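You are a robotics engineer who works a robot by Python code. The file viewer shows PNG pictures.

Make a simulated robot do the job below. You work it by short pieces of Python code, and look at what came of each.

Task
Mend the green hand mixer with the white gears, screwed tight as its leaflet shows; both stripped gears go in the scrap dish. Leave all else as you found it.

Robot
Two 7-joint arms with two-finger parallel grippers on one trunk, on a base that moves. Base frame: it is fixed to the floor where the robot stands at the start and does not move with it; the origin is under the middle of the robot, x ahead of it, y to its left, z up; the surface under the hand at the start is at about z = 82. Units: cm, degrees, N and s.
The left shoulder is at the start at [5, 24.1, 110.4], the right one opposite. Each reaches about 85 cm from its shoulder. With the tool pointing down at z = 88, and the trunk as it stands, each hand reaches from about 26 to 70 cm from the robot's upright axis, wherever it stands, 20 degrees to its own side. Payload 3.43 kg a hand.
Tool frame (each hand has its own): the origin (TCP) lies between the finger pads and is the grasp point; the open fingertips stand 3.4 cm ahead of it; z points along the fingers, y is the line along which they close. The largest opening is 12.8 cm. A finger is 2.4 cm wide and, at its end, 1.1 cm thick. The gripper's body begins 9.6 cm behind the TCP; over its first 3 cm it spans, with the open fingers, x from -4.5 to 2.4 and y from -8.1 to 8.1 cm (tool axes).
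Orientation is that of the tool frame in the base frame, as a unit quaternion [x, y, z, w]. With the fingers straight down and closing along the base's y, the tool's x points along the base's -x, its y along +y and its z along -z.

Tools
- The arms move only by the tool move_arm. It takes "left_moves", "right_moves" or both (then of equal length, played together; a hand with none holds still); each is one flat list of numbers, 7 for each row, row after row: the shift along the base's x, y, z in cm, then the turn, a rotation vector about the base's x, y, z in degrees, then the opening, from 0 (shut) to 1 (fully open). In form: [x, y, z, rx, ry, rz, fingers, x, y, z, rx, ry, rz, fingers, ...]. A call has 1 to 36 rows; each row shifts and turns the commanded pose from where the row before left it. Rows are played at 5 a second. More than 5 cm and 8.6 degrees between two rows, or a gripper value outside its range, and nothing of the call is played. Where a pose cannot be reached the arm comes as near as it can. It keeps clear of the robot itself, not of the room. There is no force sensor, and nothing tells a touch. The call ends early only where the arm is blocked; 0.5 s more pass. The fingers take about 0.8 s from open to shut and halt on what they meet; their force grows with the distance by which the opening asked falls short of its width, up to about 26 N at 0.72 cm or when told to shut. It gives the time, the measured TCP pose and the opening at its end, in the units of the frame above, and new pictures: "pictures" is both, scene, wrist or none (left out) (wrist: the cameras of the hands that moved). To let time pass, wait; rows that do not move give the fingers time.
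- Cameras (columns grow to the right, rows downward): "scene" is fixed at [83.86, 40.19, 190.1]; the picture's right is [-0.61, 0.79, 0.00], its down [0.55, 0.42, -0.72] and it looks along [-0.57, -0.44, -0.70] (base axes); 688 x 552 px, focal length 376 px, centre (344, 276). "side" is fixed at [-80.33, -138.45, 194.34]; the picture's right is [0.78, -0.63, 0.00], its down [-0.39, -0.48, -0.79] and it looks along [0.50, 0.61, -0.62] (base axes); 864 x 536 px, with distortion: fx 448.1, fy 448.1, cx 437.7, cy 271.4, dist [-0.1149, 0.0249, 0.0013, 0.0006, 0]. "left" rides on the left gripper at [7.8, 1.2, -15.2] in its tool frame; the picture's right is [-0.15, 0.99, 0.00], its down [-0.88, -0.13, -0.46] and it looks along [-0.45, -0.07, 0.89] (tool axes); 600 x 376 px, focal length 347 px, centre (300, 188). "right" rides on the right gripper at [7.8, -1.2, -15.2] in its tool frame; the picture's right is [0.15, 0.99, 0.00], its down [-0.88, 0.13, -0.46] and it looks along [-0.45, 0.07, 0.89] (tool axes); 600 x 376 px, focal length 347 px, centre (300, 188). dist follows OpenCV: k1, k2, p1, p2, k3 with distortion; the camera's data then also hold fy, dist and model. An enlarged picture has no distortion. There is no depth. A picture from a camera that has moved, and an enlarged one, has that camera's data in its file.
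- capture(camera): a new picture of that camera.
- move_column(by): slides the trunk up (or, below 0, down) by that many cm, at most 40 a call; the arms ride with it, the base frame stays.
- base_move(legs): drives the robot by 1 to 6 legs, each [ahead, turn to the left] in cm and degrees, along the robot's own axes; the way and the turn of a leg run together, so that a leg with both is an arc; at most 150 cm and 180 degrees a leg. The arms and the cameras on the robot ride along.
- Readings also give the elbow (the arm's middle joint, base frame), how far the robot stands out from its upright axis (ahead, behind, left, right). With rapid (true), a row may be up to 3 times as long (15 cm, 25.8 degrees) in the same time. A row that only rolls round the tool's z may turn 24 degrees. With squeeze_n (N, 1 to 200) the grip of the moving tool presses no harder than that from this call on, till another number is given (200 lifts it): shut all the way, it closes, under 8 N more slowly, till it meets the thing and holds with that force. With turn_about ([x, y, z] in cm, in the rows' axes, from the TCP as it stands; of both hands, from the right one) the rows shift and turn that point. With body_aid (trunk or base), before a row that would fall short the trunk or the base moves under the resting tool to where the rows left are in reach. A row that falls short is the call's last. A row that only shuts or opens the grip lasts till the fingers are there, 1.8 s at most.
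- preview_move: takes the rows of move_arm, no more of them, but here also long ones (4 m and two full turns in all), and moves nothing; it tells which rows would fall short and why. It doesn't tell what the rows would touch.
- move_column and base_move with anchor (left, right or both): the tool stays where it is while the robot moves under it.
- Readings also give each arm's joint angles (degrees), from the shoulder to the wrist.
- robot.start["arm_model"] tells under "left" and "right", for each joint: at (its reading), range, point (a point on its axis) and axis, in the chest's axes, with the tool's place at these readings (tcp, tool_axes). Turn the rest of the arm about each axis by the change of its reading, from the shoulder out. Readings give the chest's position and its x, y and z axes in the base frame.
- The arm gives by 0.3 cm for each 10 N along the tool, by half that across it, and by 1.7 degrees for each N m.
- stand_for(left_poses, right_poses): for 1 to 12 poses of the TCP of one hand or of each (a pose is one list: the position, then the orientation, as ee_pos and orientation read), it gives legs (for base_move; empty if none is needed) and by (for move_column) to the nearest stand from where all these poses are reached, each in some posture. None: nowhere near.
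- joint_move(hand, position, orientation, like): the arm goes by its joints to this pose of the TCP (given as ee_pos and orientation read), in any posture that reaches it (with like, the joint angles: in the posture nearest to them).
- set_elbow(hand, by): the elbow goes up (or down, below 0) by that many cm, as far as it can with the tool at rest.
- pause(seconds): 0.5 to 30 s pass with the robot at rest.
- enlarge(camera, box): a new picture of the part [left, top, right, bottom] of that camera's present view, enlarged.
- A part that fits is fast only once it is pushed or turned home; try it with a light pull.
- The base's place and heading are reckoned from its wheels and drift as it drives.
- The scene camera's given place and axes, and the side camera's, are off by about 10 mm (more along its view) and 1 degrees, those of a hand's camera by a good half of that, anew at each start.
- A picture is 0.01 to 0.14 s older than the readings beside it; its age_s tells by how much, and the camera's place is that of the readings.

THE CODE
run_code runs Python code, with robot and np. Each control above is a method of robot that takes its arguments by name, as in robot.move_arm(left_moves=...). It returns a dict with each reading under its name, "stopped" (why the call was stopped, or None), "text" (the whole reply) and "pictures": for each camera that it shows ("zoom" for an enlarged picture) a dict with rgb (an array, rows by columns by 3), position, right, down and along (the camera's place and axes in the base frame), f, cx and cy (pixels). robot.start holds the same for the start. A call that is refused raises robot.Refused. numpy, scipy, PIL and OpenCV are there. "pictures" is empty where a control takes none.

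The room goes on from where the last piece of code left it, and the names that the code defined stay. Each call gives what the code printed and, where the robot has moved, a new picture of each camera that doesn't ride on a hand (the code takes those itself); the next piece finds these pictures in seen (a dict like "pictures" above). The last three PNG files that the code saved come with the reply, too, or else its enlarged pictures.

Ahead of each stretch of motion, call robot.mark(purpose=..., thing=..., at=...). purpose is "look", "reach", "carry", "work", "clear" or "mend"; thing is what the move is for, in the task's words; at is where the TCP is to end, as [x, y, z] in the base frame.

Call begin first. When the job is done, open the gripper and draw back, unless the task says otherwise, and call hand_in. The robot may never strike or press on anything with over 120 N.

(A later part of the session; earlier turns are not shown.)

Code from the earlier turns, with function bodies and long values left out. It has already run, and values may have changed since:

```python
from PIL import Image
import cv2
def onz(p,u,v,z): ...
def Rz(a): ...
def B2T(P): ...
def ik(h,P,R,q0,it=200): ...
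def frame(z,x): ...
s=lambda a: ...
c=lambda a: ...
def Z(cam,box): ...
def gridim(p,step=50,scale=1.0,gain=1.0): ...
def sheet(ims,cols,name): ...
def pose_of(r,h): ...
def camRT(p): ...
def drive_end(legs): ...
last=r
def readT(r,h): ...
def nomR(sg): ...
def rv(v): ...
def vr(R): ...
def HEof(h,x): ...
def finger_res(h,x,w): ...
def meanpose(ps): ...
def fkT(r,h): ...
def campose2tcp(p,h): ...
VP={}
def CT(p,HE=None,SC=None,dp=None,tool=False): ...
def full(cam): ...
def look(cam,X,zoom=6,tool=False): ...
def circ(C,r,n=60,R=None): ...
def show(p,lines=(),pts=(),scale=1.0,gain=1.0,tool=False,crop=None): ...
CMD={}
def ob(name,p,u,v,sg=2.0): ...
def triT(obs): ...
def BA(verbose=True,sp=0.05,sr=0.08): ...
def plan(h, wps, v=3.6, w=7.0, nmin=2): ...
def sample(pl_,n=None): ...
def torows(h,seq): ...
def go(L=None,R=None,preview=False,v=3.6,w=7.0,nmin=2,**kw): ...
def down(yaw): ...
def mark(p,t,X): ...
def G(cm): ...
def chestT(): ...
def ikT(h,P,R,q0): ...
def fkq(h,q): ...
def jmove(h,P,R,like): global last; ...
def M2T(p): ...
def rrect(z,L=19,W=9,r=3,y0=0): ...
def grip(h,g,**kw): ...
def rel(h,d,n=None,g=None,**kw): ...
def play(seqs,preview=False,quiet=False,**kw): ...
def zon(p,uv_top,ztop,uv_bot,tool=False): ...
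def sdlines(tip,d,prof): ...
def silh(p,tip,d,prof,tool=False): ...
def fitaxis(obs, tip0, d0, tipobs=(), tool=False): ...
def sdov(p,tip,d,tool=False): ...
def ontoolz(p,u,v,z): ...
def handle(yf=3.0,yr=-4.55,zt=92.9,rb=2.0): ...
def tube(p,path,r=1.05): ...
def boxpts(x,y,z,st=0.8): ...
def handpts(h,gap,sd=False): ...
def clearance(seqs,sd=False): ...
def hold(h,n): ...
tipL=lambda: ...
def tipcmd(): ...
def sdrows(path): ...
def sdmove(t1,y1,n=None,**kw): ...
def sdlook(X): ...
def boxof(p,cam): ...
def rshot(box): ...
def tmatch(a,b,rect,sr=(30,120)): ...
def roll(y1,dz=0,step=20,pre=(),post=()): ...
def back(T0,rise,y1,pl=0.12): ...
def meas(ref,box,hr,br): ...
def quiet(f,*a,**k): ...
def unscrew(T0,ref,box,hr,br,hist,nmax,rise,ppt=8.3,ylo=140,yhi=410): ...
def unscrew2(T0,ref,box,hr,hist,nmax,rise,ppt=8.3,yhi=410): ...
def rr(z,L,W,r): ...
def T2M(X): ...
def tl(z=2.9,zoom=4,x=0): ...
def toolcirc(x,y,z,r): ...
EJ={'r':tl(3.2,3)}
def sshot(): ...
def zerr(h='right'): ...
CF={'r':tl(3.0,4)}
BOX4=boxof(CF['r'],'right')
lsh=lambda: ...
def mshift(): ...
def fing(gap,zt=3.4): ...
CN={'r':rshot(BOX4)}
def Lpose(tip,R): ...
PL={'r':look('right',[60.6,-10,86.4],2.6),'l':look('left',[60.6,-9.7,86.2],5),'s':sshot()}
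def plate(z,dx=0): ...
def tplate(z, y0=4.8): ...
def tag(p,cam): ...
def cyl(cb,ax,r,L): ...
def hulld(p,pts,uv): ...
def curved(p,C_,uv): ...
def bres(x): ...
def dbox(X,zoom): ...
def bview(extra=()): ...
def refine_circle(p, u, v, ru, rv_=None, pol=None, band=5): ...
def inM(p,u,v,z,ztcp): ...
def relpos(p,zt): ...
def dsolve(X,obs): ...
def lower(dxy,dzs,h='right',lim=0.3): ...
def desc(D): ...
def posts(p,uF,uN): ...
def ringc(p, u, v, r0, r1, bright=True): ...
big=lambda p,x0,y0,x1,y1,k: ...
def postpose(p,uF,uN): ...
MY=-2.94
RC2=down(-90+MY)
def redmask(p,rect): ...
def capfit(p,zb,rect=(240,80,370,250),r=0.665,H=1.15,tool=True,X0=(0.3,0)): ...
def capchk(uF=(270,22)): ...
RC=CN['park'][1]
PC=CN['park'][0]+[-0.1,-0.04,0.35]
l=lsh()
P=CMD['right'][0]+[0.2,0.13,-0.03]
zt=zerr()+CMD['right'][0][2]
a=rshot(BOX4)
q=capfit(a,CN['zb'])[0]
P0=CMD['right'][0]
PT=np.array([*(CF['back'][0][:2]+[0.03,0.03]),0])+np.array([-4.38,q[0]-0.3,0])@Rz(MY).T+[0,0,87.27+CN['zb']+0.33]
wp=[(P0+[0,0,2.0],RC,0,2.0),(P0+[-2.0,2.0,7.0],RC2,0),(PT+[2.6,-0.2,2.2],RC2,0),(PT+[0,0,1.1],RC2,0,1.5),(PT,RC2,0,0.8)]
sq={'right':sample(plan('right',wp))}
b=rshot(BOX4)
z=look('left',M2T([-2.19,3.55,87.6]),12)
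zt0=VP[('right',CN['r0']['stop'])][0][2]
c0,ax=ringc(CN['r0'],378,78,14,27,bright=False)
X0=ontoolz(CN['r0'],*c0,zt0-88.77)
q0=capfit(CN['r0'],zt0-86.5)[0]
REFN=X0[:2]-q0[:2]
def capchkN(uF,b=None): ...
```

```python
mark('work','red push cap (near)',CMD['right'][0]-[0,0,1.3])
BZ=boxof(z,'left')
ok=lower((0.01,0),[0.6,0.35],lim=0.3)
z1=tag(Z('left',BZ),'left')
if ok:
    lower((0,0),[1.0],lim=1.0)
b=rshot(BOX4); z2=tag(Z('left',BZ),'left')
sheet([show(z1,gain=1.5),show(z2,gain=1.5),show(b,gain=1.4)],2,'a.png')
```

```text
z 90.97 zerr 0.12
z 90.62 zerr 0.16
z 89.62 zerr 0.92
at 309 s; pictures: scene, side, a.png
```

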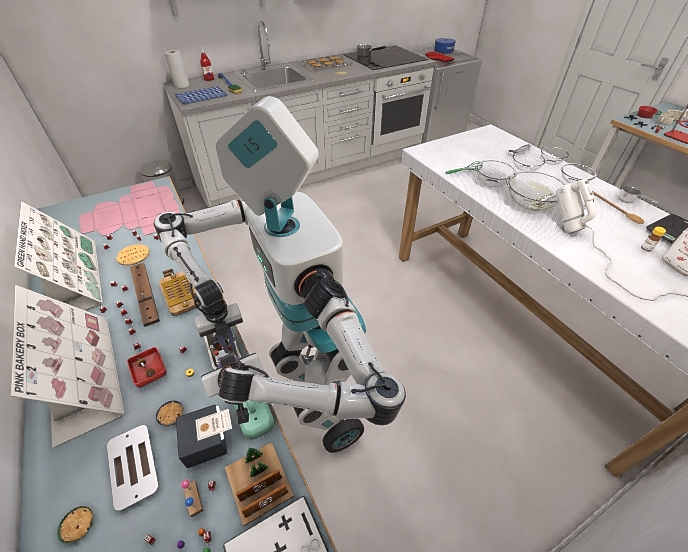

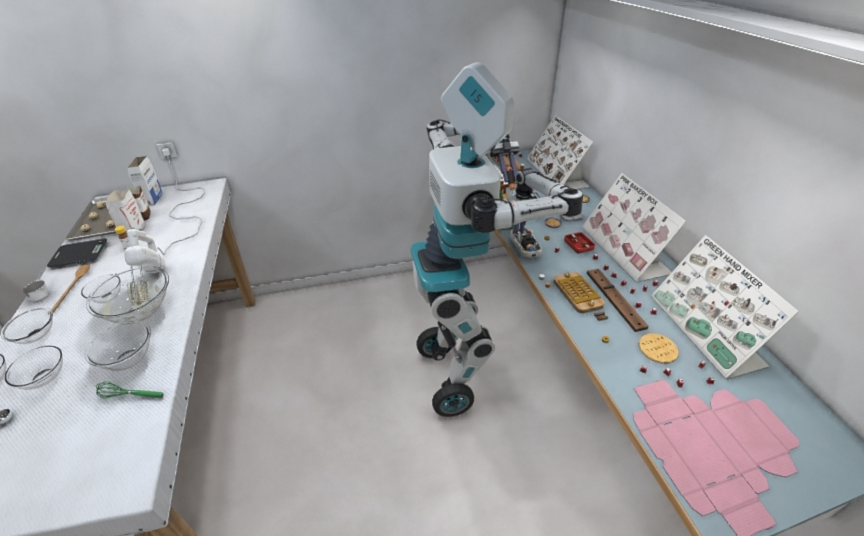

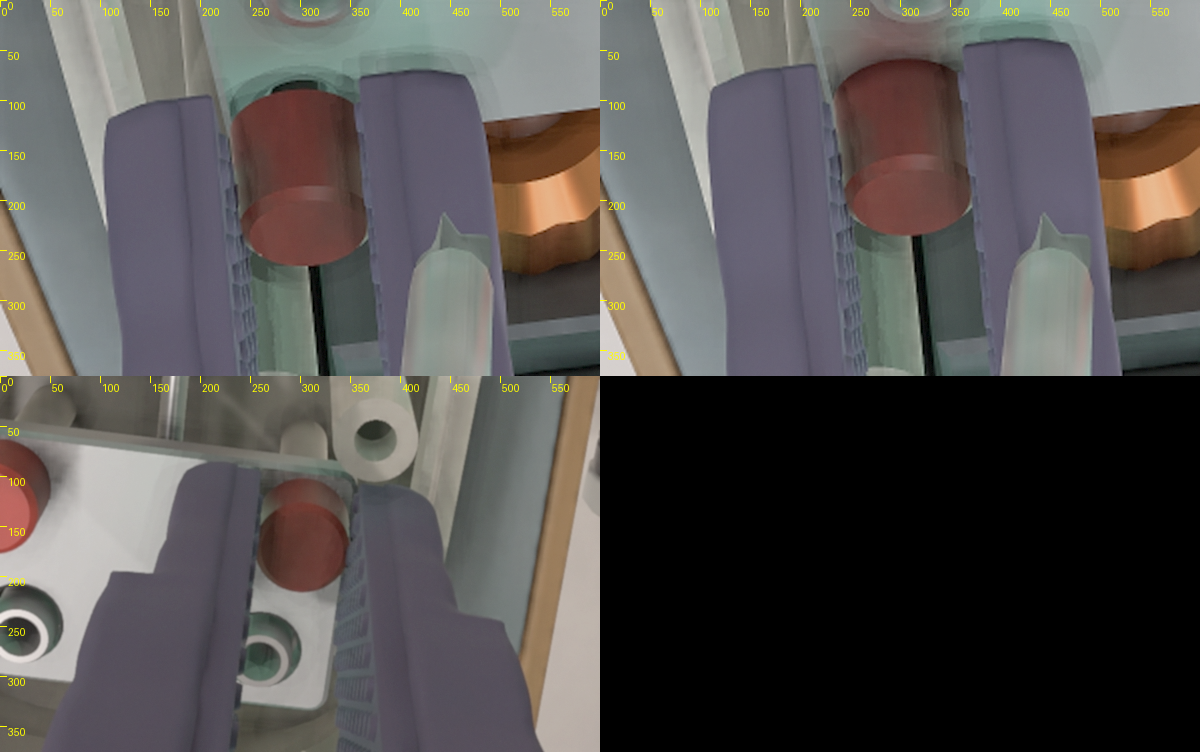

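```python
P0=CMD['right'][0]; CN['back']=(P0+[0,0,0.8],RC2)
mark('clear','red push cap (near)',P0+[0,0,4])
play({'right':[(P0+[0,0,0.4],RC2,0),(P0+[0,0,0.75],RC2,0),(P0+[0,0,0.75],RC2,G(2.2))]})
sheet([show(EJ[k]) for k in ['r','r0','r1','h2','rp1','l1']],2,'a.png')
sheet([show(EJ[k]) for k in ['s0','s1','hs2','hd2']],2,'b.png')
```

```text
right n 3 t 309.7 pos [ 58.608 -10.701  90.36 ] err [ 0.127  0.186 -0.009] [-0.189  0.13   0.127] gap 2.18 q [93, 4, -97, 106, 91, -83, 13]
at 310 s; pictures: scene, side, a.png, b.png
```

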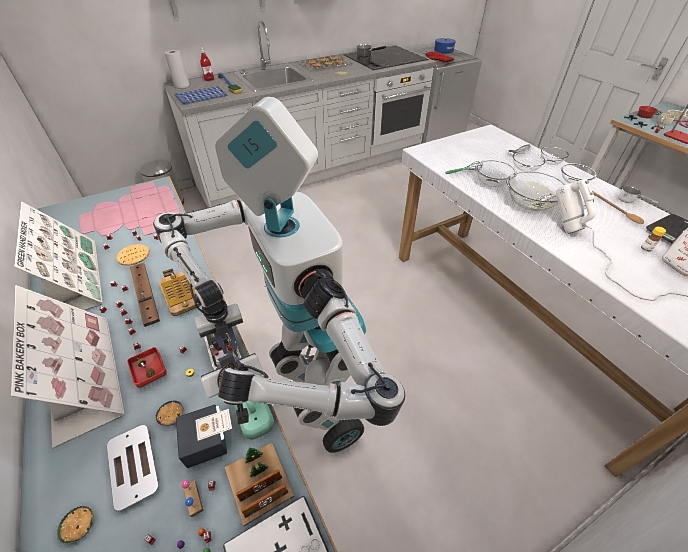

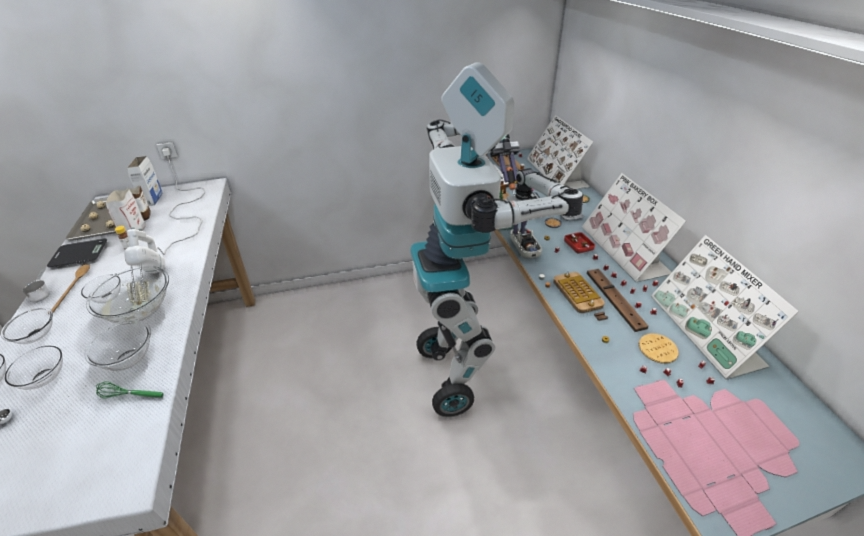

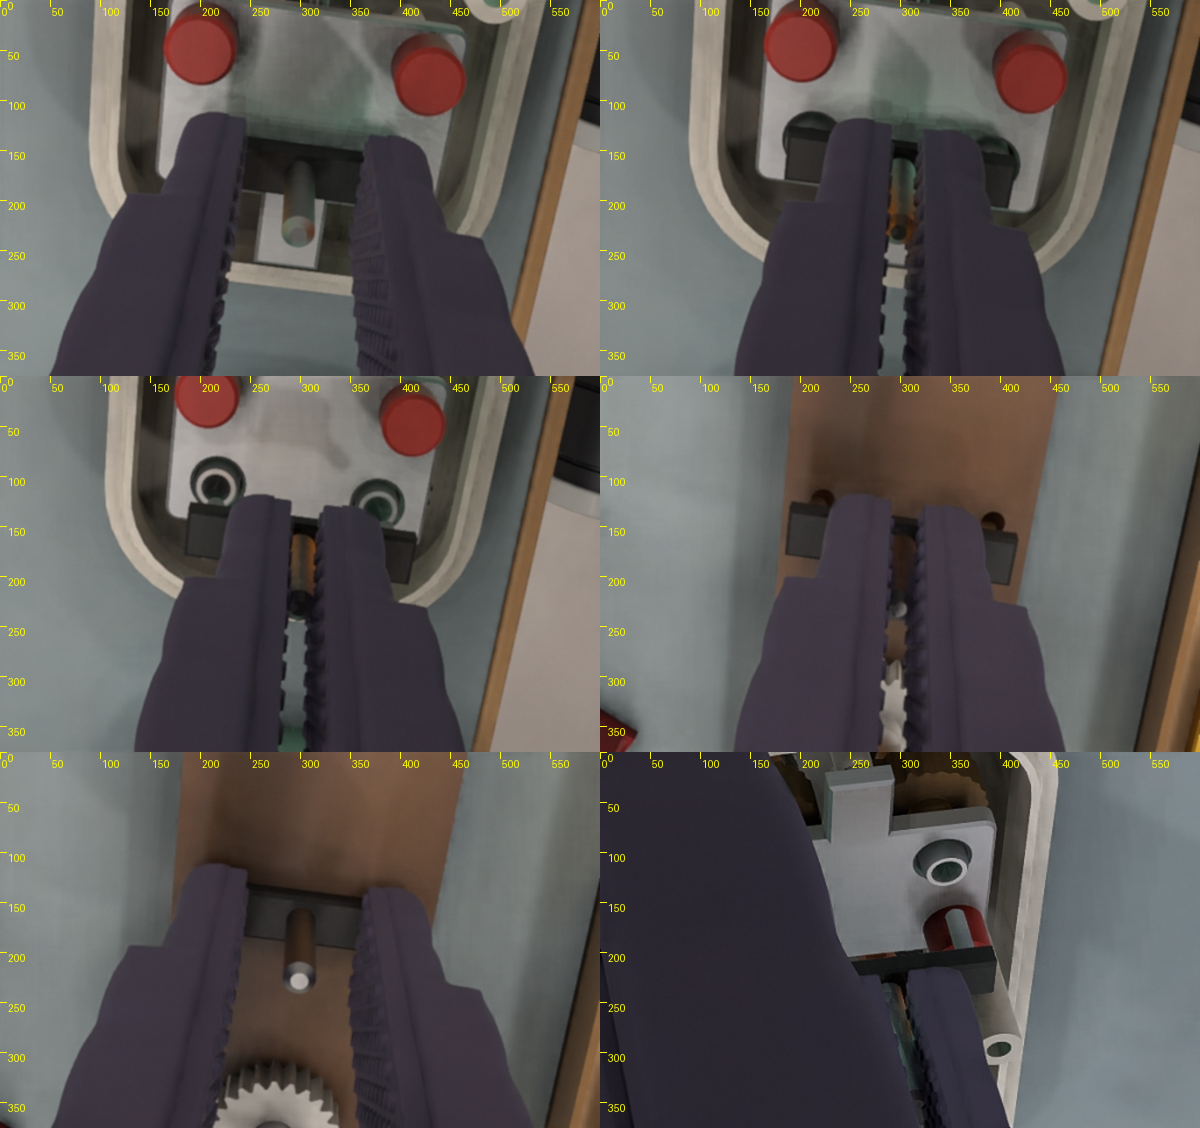

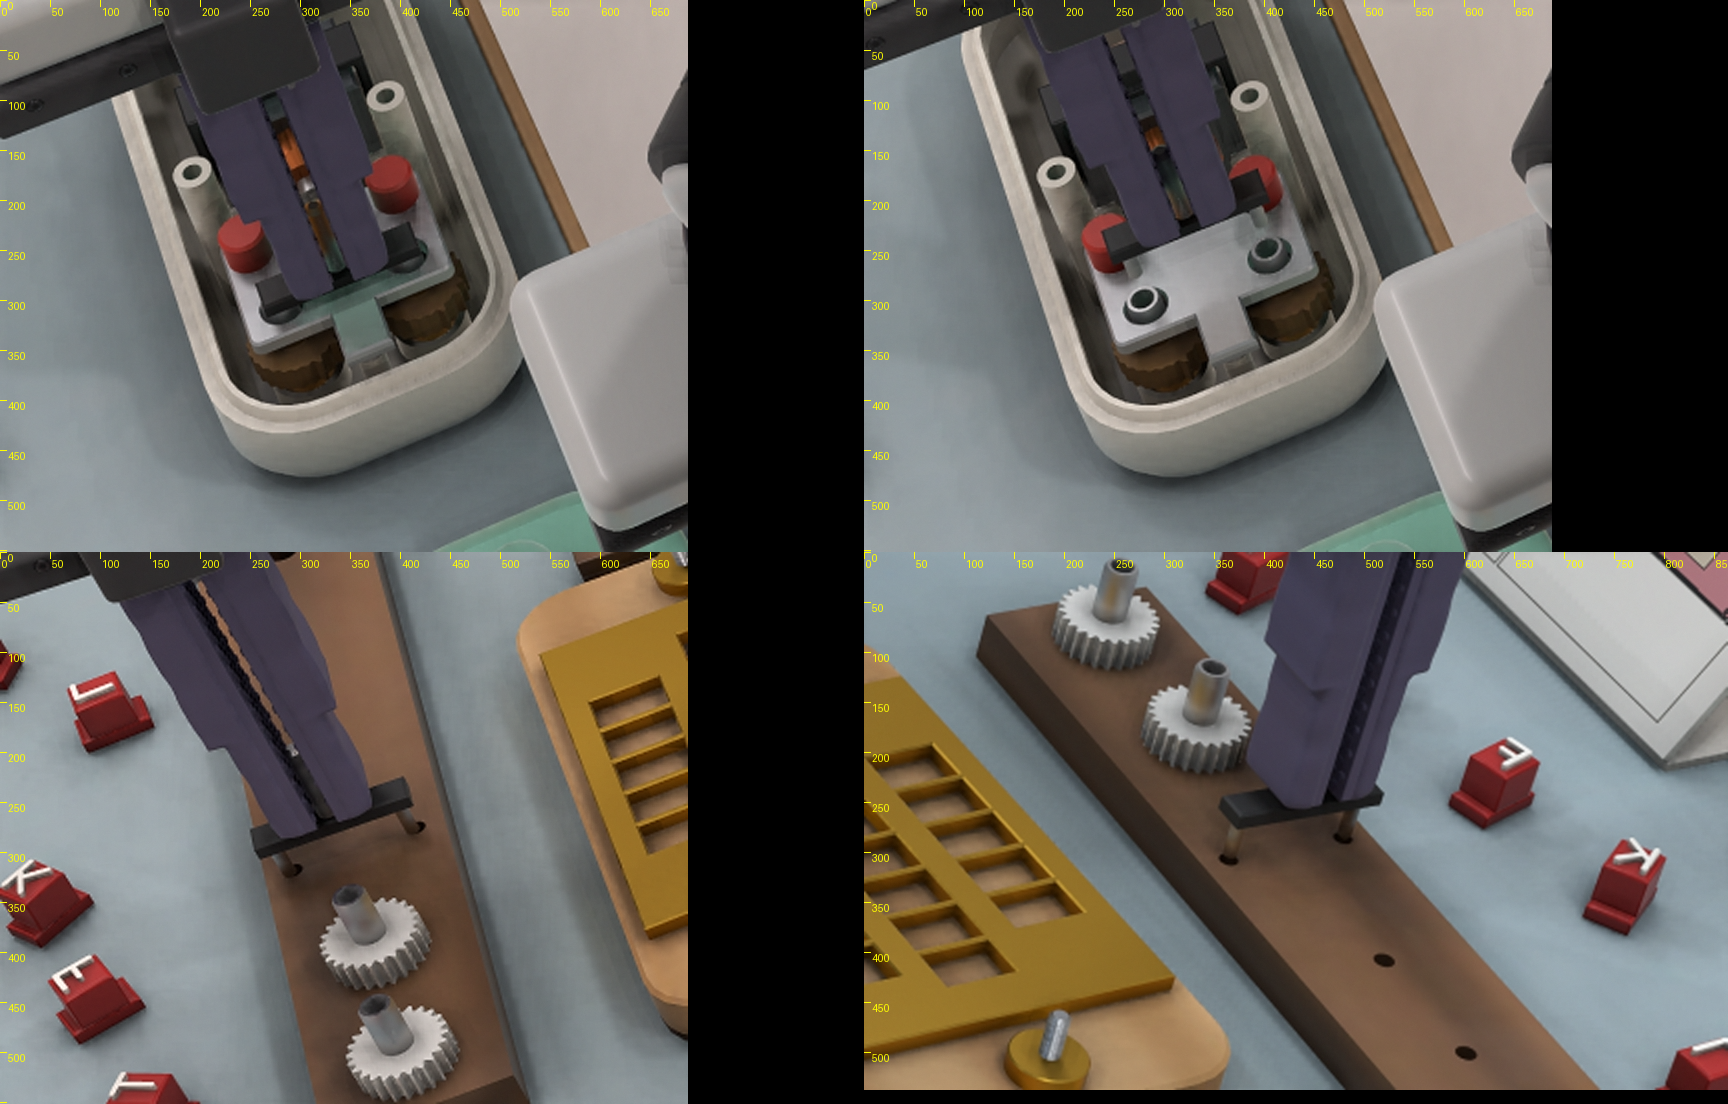

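```python
P0=CMD['right'][0]; PE=EJ['park'][0]+[0,0,-0.13]; RE=EJ['park'][1]
mark('reach','ejector',PE)
wp=[(P0+[0,0,1.5],RC2,G(2.2),1.5),(P0+[2.5,-0.3,3.4],RC2,G(2.4),2.5),(P0+[10,-7,4.5],RC2,G(2.6)),(PE+[-2,5,6],RE,G(2.6)),(PE+[0,0,2.8],RE,G(2.6),2.5),(PE,RE,G(2.6),1.2)]
sq={'right':sample(plan('right',wp))}; print(len(sq['right']),clearance(sq,True)); print(np.array([x[0] for x in sq['right']]))
r=play(sq)
a=rshot(EJ['BOX']); l=lsh(); print('stem',tmatch(EJ['rp1'],a,(275,150,325,250),(60,60)))
sheet([show(a),show(l),show(EJ['rp1']),show(look('left',M2T([0,3.55,87.2]),8),gain=1.4)],2,'a.png')
```

```text
19 [ 6.5  6.5  6.6  7.8 11.1 14.8 17.7 21.1 24.8 28.7 32.6 36.2 39.3 42.1 44.5 45.2 45.  44.9 44.9]
[[ 58.482 -10.887  90.768]
 [ 58.493 -10.888  91.968]
 [ 60.664 -11.136  93.657]
 [ 63.475 -12.504  94.33 ]
 [ 66.616 -15.464  94.758]
 [ 68.902 -18.579  94.869]
 [ 70.568 -21.902  94.85 ]
 [ 72.03  -25.656  94.804]
 [ 73.324 -29.657  94.729]
 [ 74.484 -33.725  94.623]
 [ 75.545 -37.677  94.483]
 [ 76.543 -41.332  94.309]
 [ 77.512 -44.508  94.098]
 [ 78.539 -47.25   93.599]
 [ 79.584 -49.844  92.073]
 [ 79.95  -50.737  90.536]
 [ 79.95  -50.737  89.245]
 [ 79.95  -50.737  88.3  ]
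 [ 79.95  -50.737  87.99 ]]
right n 19 t 313.8 pos [ 79.979 -50.614  88.04 ] err [0.029 0.123 0.05 ] [ 0.062  0.096 -0.237] gap 2.47 q [88, 48, -96, 76, 91, -82, -64]
stem [ 1.785 -3.571  0.994]
at 314 s; pictures: scene, side, a.png
```

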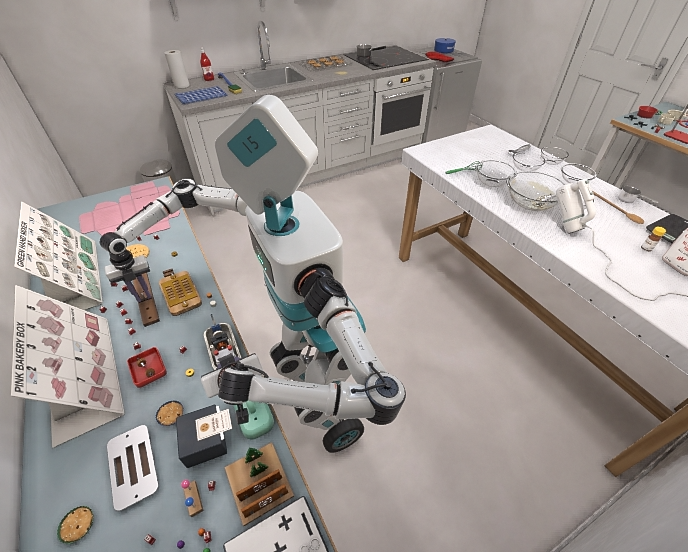

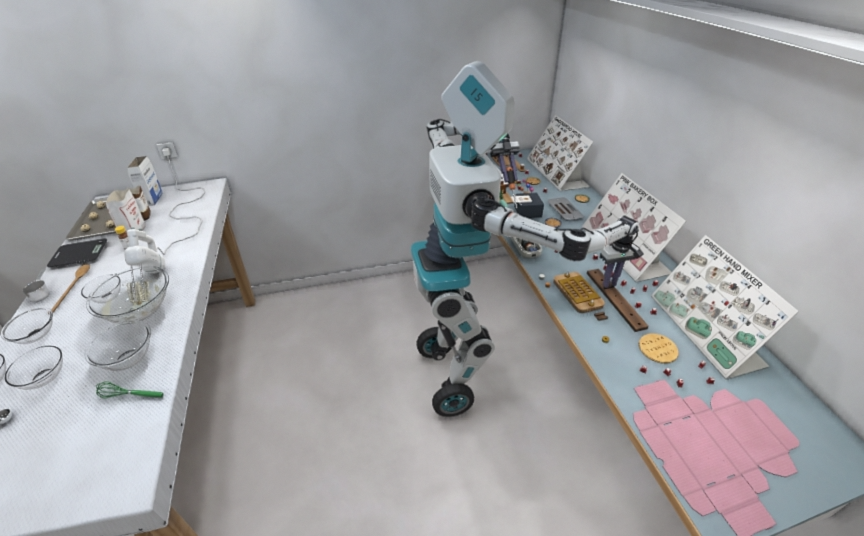

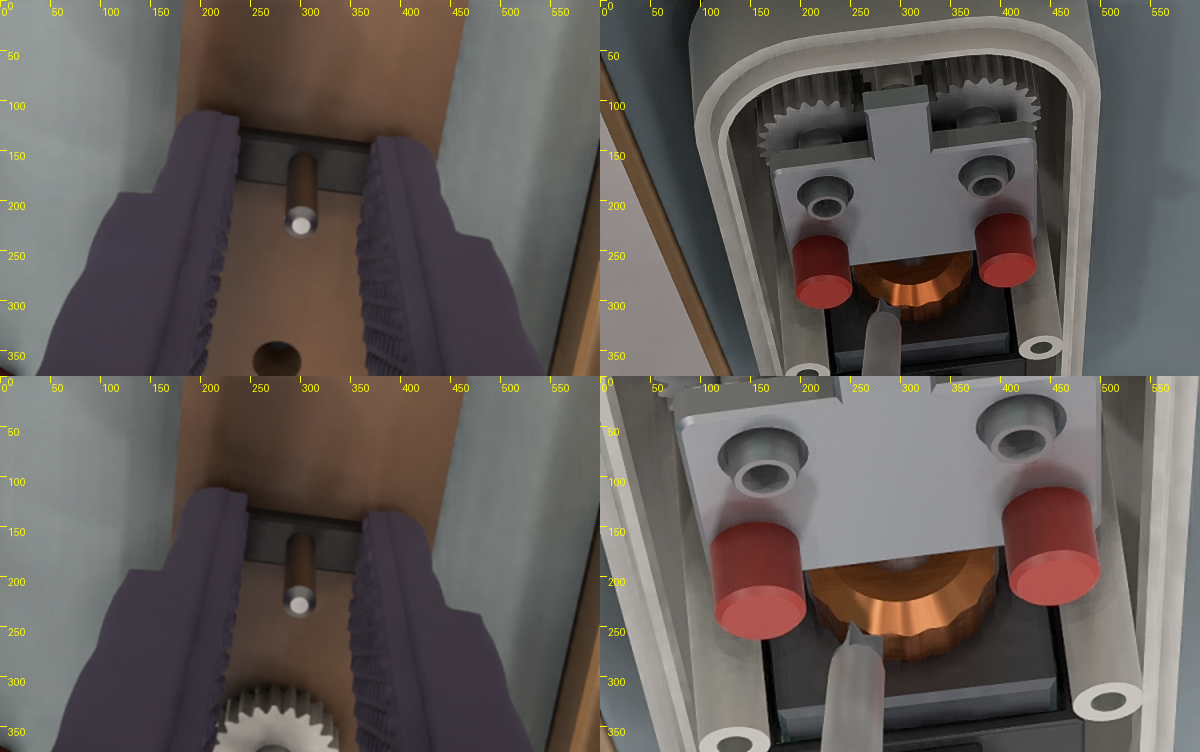

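```python
P=CMD['right'][0]+[-0.02,-0.08,0]
play({'right':[(P,RE,G(1.6)),(P,RE,G(1.0))]},quiet=True)
r=grip('right',0)
a=rshot(EJ['BOX']); EJ['g']=a; print('bar L',tmatch(EJ['r1'],a,(180,120,225,190),(20,20)),'bar R',tmatch(EJ['r1'],a,(385,150,422,212),(20,20)))
P0=CMD['right'][0]
# mixer pose from the two cap seats
cF=CF['back'][0]; cN=CN['back'][0]; mid=(cF+cN)/2; print(mid, np.degrees(np.arctan2((cF-cN)[1],(cF-cN)[0])))
PT=np.array([mid[0]+0.02,mid[1],0])+np.array([0,5.76-3.55-0.29,0])@Rz(MY).T+[0,0,93.2]; print(PT)
mark('carry','ejector',PT-[0,0,1.7])
wp=[(P0+[0,0,1.0],RE,0,0.8),(P0+[0,0,2.6],RE,0,1.5),(P0+[-2.0,5.0,7.2],RE,0),(PT+[7,-6,2.8],RC2,0),(PT+[2,-0.7,2.2],RC2,0,2.5),(PT+[0,0,1.0],RC2,0,1.5),(PT,RC2,0,0.8)]
sq={'right':sample(plan('right',wp))}; print(len(sq['right']),clearance(sq,True)); print(np.array([x[0] for x in sq['right']]))
sheet([show(a),show(EJ['r1'])],2,'a.png')
```

```text
right n 1 t 315.8 pos [ 79.978 -50.636  88.02 ] err [0.048 0.18  0.03 ] [ 0.034 -0.159 -0.237] gap 0.46 q [88, 48, -96, 75, 91, -82, -64]
bar L [  2.994 -17.671   0.584] bar R [  1.505 -11.611   0.644]
[ 60.649 -11.004  90.33 ] -3.0788384732851672
[60.768 -9.086 93.2  ]
20 [45.  45.1 45.2 44.1 41.1 37.8 34.2 30.4 26.5 22.8 19.4 16.2 12.9 10.   7.3  5.4  4.7  4.5  4.5  4.5]
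[[ 79.93  -50.817  88.129]
 [ 79.93  -50.817  88.794]
 [ 79.93  -50.817  90.243]
 [ 79.338 -49.376  92.908]
 [ 77.978 -45.946  95.175]
 [ 76.869 -42.703  95.391]
 [ 75.777 -39.025  95.565]
 [ 74.683 -35.064  95.704]
 [ 73.568 -30.975  95.812]
 [ 72.415 -26.914  95.893]
 [ 71.205 -23.036  95.948]
 [ 69.92  -19.495  95.982]
 [ 68.541 -16.447  95.998]
 [ 66.996 -13.95   95.978]
 [ 65.088 -11.664  95.802]
 [ 63.226 -10.045  95.502]
 [ 61.569  -9.331  94.935]
 [ 60.768  -9.086  94.053]
 [ 60.768  -9.086  93.418]
 [ 60.768  -9.086  93.2  ]]
at 316 s; pictures: scene, side, a.png
```

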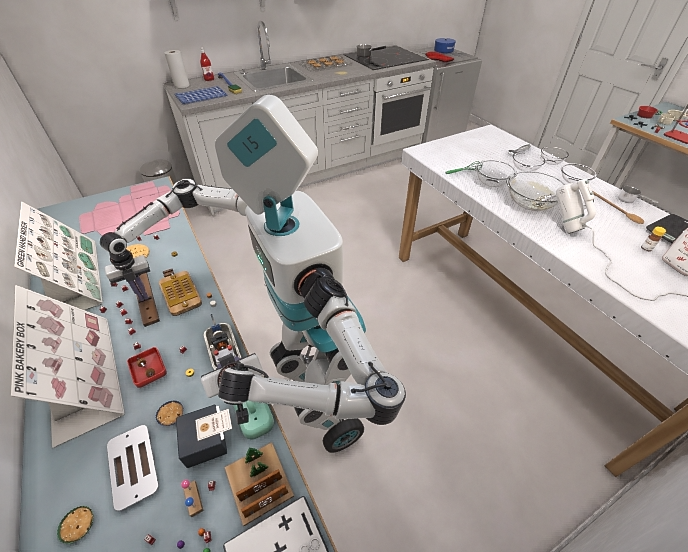

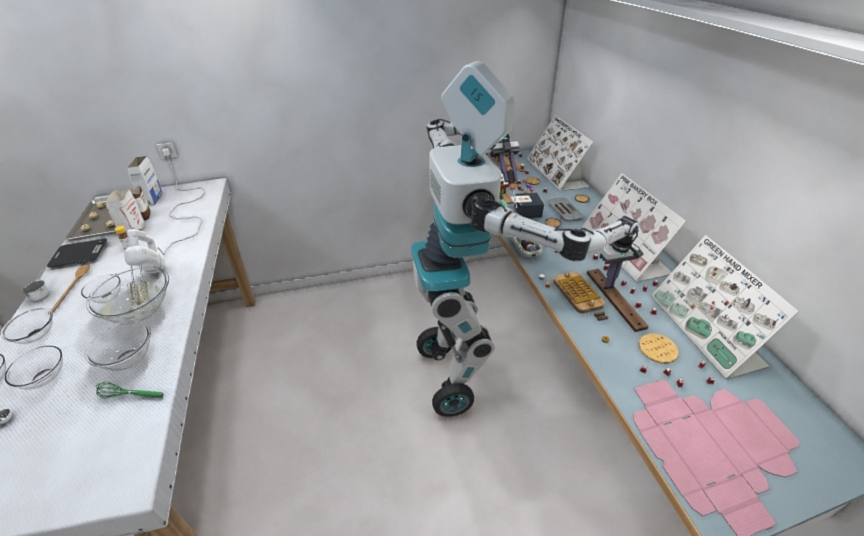

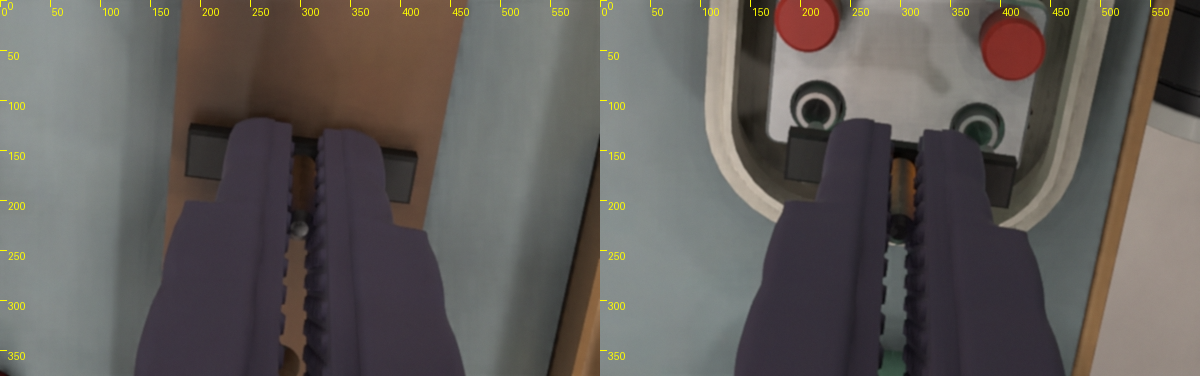

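```python
r=play(sq)
a=rshot(EJ['BOX']); l=lsh(); z=look('left',M2T([0,5.76,87.3]),8)
sheet([show(a,gain=1.3),show(z,gain=1.4),show(EJ['r1'],gain=1.3),show(EJ['r0'],gain=1.3)],2,'a.png')
```

```text
right n 20 t 320.1 pos [60.957 -8.972 93.26 ] err [0.189 0.115 0.06 ] [0.    0.    0.225] gap 0.46 q [95, 2, -94, 99, 94, -85, 8]
at 320 s; pictures: scene, side, a.png
```

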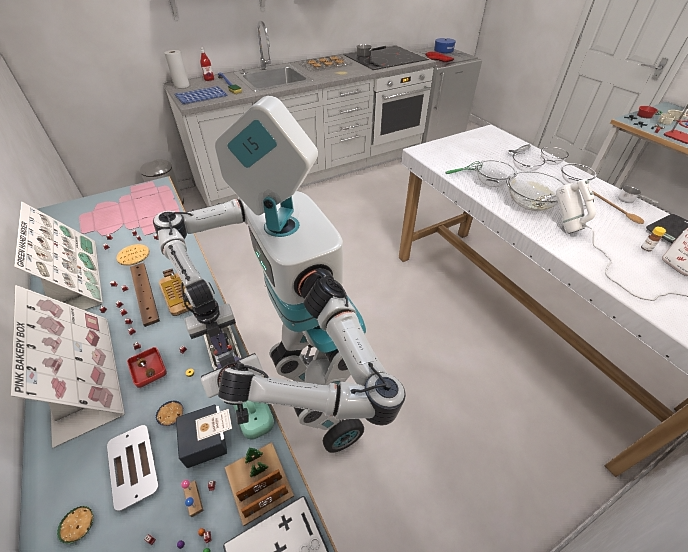

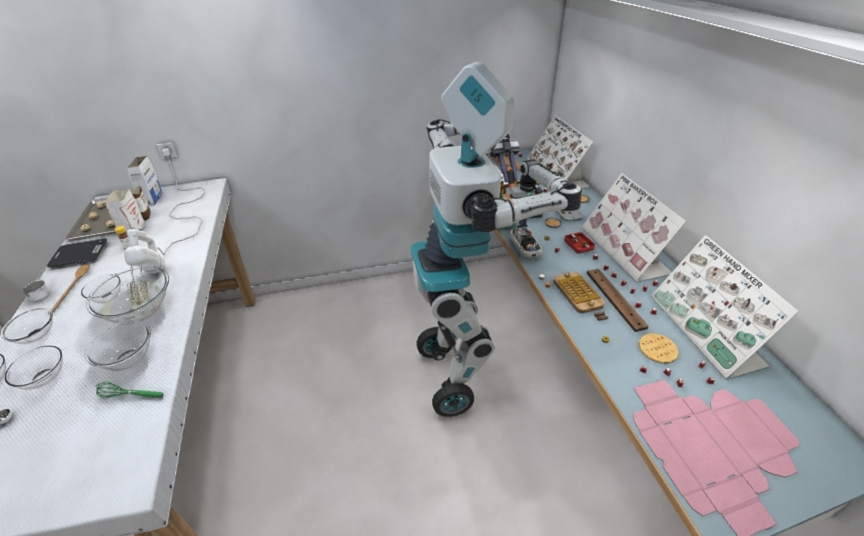

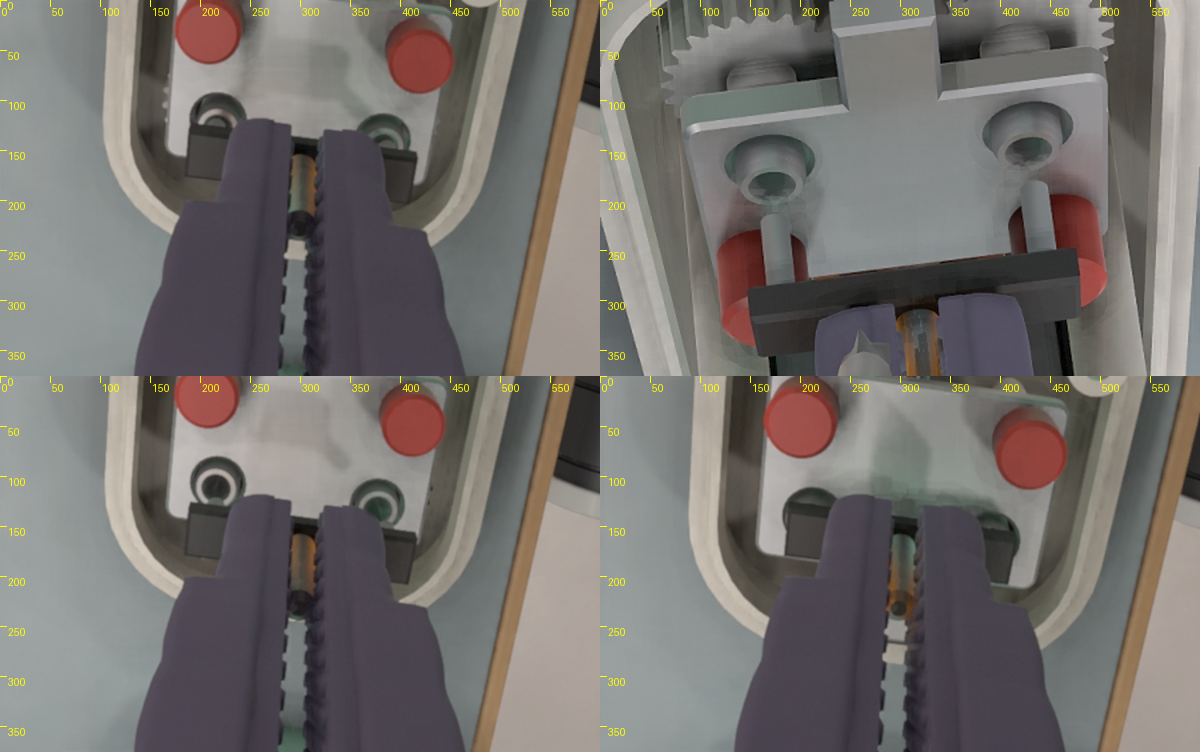

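```python
def pinviews():
    A=[look('right',[0,-1.84,5.9],10,tool=True),look('right',[0,1.84,5.9],10,tool=True),look('left',M2T([1.84,5.76,87.2]),16),look('left',M2T([-1.84,5.76,87.2]),16)]
    sheet([show(p,gain=1.7) for p in A],2,'a.png'); return A
A=pinviews()
```

```text
at 320 s; pictures: a.png
```

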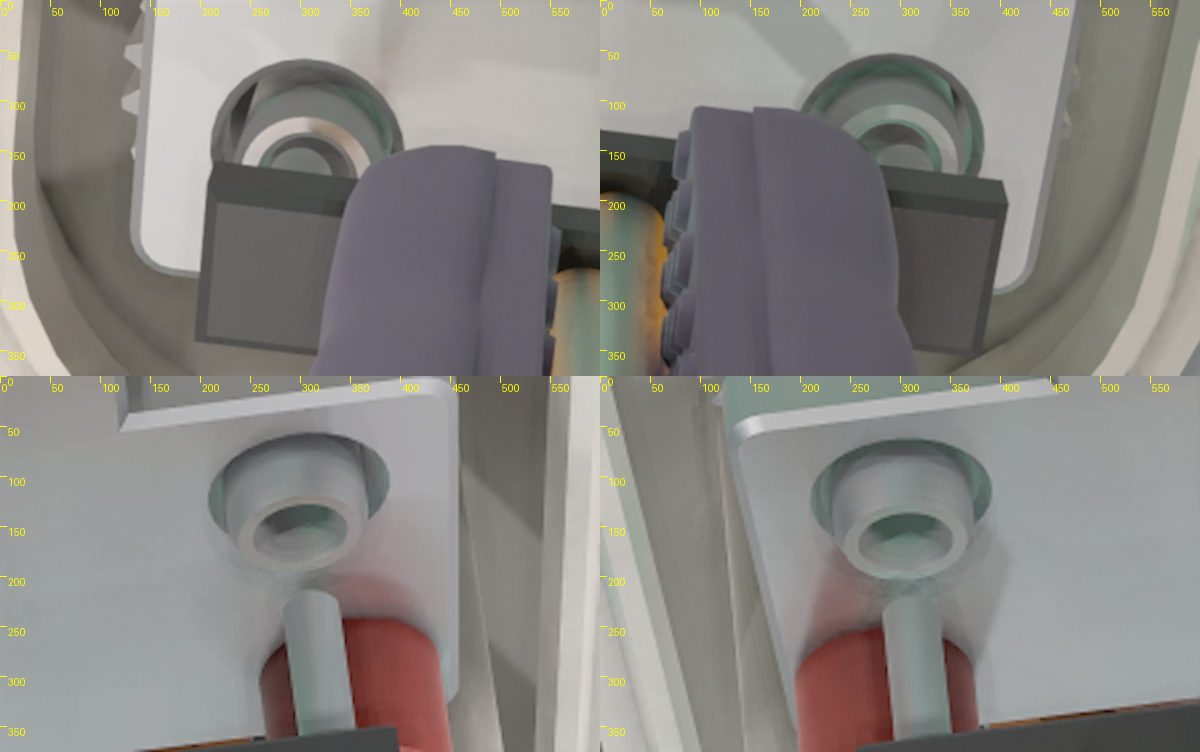

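```python
def captop(p,u,v,r0=20,r1=45):
    im=p['rgb'].astype(float); m=((im[...,0]>1.5*im[...,1])&(im[...,0]>110)).astype(np.uint8)
    n,lab=cv2.connectedComponents(m); k=lab[int(v),int(u)]; cs,_=cv2.findContours((lab==k).astype(np.uint8),cv2.RETR_EXTERNAL,cv2.CHAIN_APPROX_NONE); c_=max(cs,key=len)[:,0,:].astype(np.float32)+0.5
    # use the lower half (sharp against the plate)
    (u1,v1),_,_=cv2.fitEllipse(c_); lo=c_[c_[:,1]>v1-6]
    return lo
def capxy(p,u,v,z,r=0.62):
    from scipy.optimize import least_squares
    lo=captop(p,u,v); X=np.array([ontoolz(p,a_,b_,z)[:2] for a_,b_ in lo]); o=least_squares(lambda q:np.linalg.norm(X-q[:2],axis=1)-q[2],[*X.mean(0),r],loss='soft_l1',f_scale=0.01); return o.x
def capmid(p,uF,uN):
    z=5.0
    for i in range(4):
        F=capxy(p,*uF,z);N=capxy(p,*uN,z); d=np.linalg.norm(F[:2]-N[:2]); z=(z+15.2)*4.38/d-15.2
    return z,(F+N)/2,np.degrees(np.arctan2((N-F)[0],(N-F)[1]))
for nm,p,uF,uN in [('r',EJ['r'],(200,50),(429,82)),('r0',EJ['r0'],(200,46),(430,79)),('r1',EJ['r1'],(207,22),(413,50)),('now',a,(208,32),(420,62))]:
    print(nm,capmid(p,uF,uN))
big=lambda p,x0,y0,x1,y1,k,g=1.8:Image.fromarray(np.clip(p['rgb'][y0:y1,x0:x1]*g,0,255).astype(np.uint8)).resize(((x1-x0)*k,(y1-y0)*k),Image.BICUBIC)
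sheet([big(EJ['r0'],170,100,440,250,4),big(a,170,100,440,250,4)],1,'a.png')
```

```text
r (np.float64(3.6069364734686573), array([ 2.278, -0.025,  0.609]), np.float64(0.45340454502050864))
r0 (np.float64(3.526217485944855), array([ 2.331, -0.018,  0.59 ]), np.float64(-0.19392083086504286))
r1 (np.float64(6.165414785337731), array([ 2.219, -0.116,  0.601]), np.float64(-0.1258473563062387))
now (np.float64(5.314884755237511), array([ 2.202, -0.027,  0.584]), np.float64(-0.24932037200594467))
at 320 s; pictures: a.png
```

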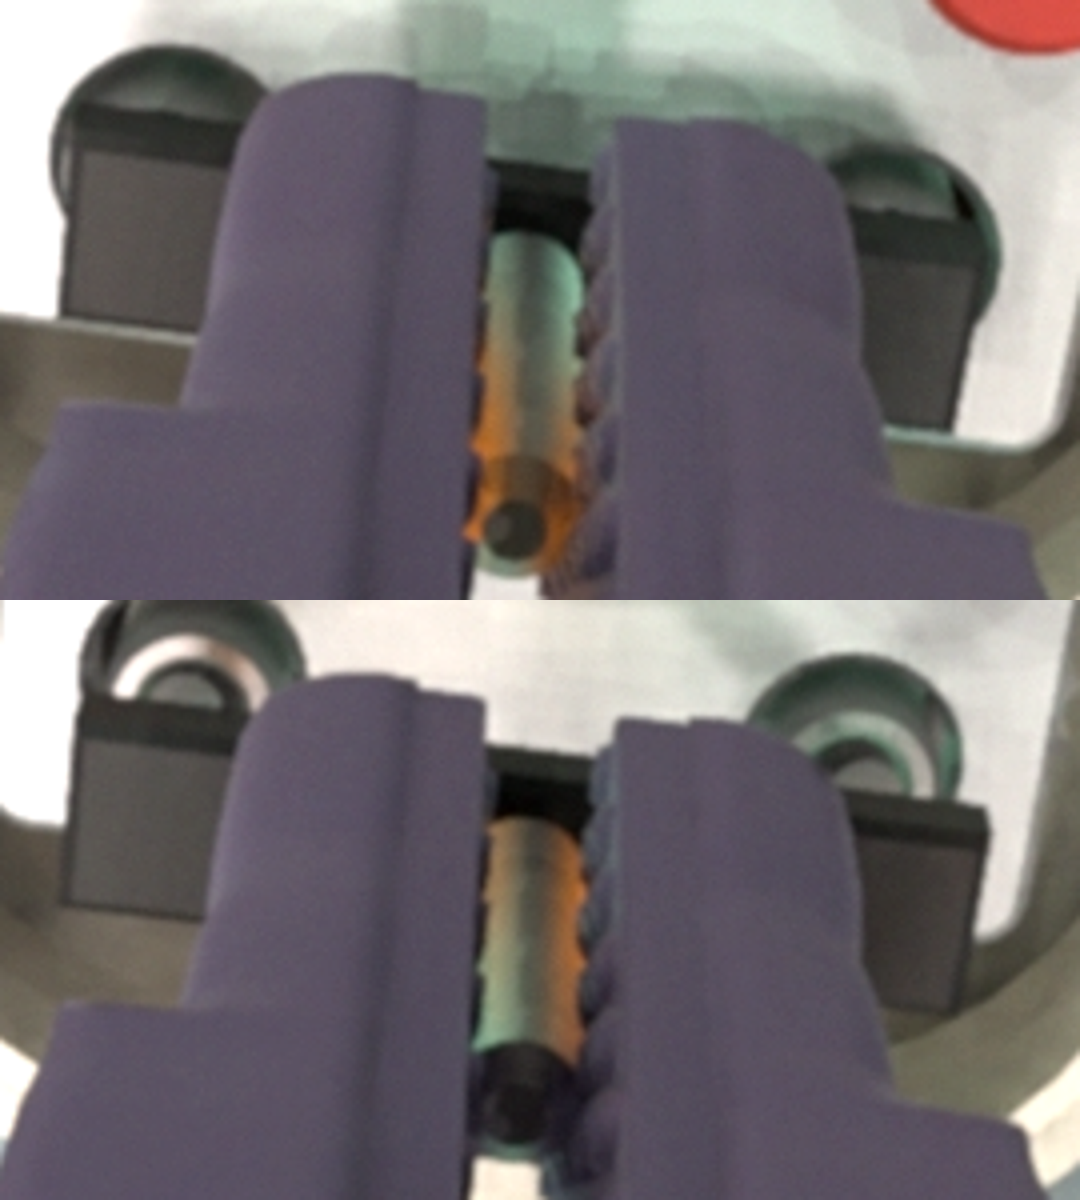

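```python
P=CMD['right'][0]
play({'right':[(P+[0.005,0.13,-0.2],RC2,0),(P+[0.005,0.13,-0.42],RC2,0)]})
A=pinviews(); a=rshot(EJ['BOX']); print(capmid(a,(207,35),(422,66)))
```

```text
right n 2 t 320.8 pos [60.875 -8.887 92.89 ] err [0.103 0.069 0.11 ] [0.    0.    0.225] gap 0.46 q [95, 1, -94, 99, 94, -85, 8]
(np.float64(4.95040589182862), array([ 2.361, -0.037,  0.594]), np.float64(-0.288724306514107))
at 321 s; pictures: scene, side, a.png
```

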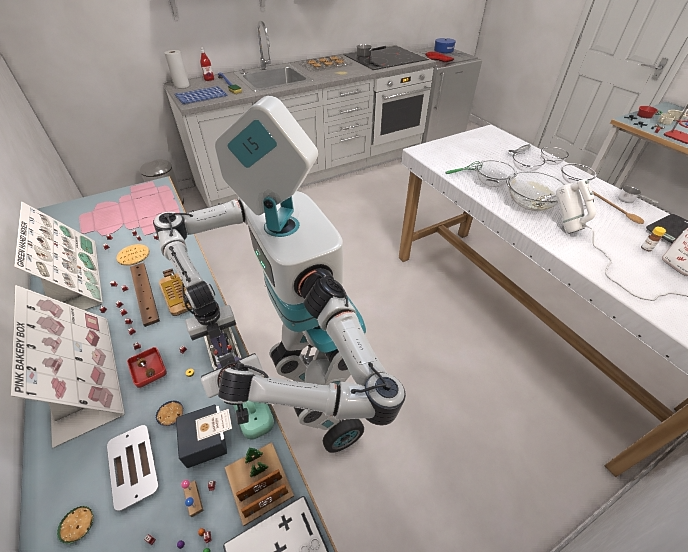

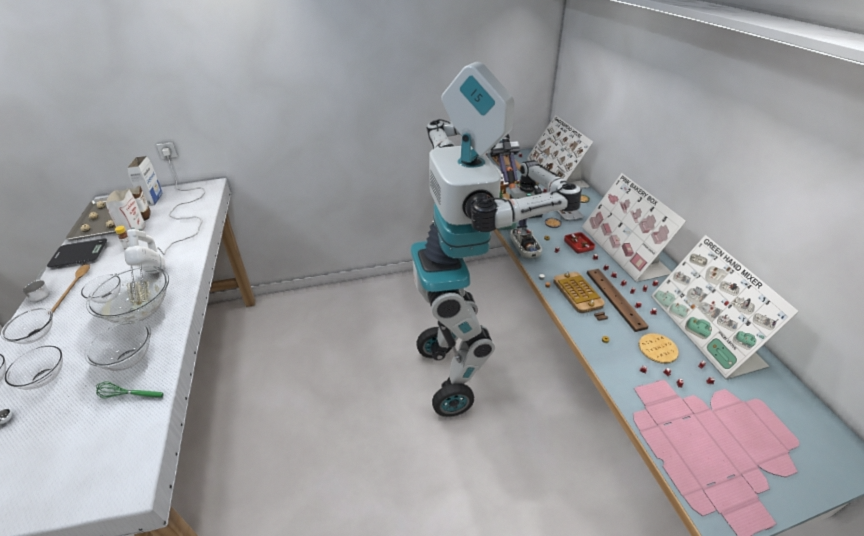

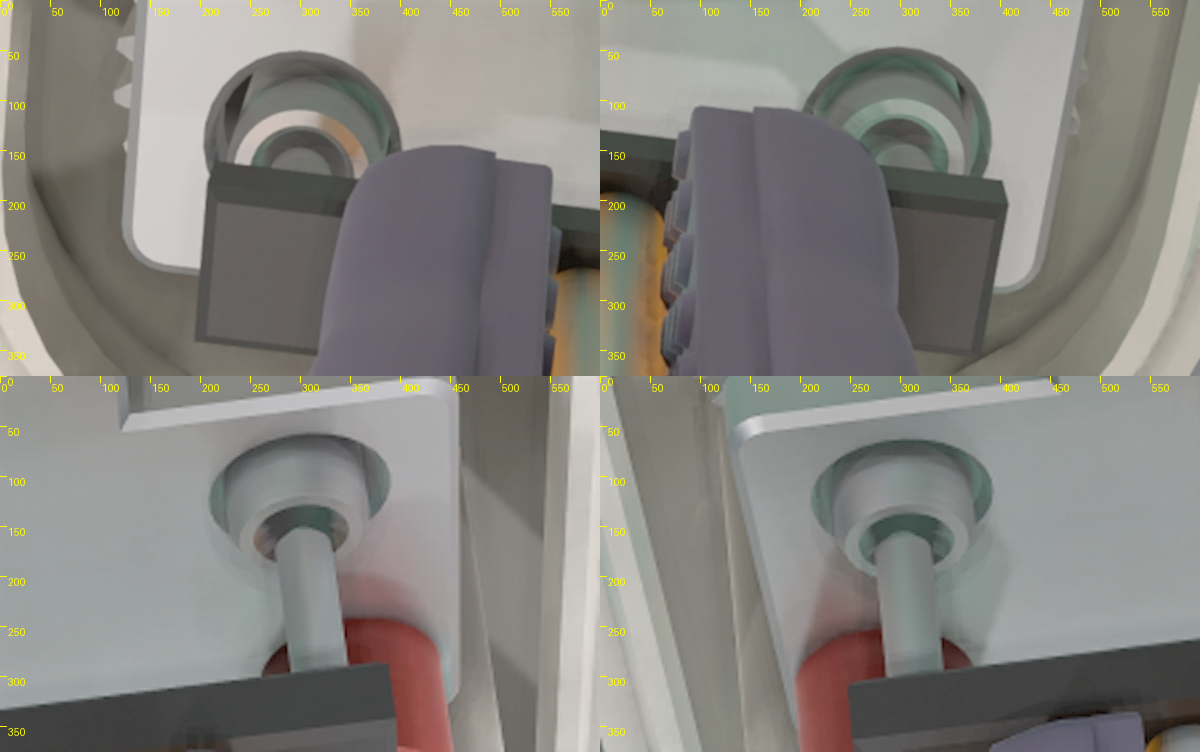

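```python
ok=lower((0,0),[0.5,0.6,0.28],lim=0.28)
a=rshot(EJ['BOX']); print(capmid(a,(201,46),(429,79))); z=look('left',M2T([0,5.76,87.3]),8)
sheet([show(a,gain=1.3),show(z,gain=1.4),show(EJ['r0'],gain=1.3)],2,'a.png')
```

```text
z 92.28 zerr 0.05
z 91.68 zerr -0.04
z 91.40 zerr 0.10
(np.float64(3.5358473373644017), array([ 2.375, -0.08 ,  0.573]), np.float64(-0.3207421481162531))
at 323 s; pictures: scene, side, a.png
```

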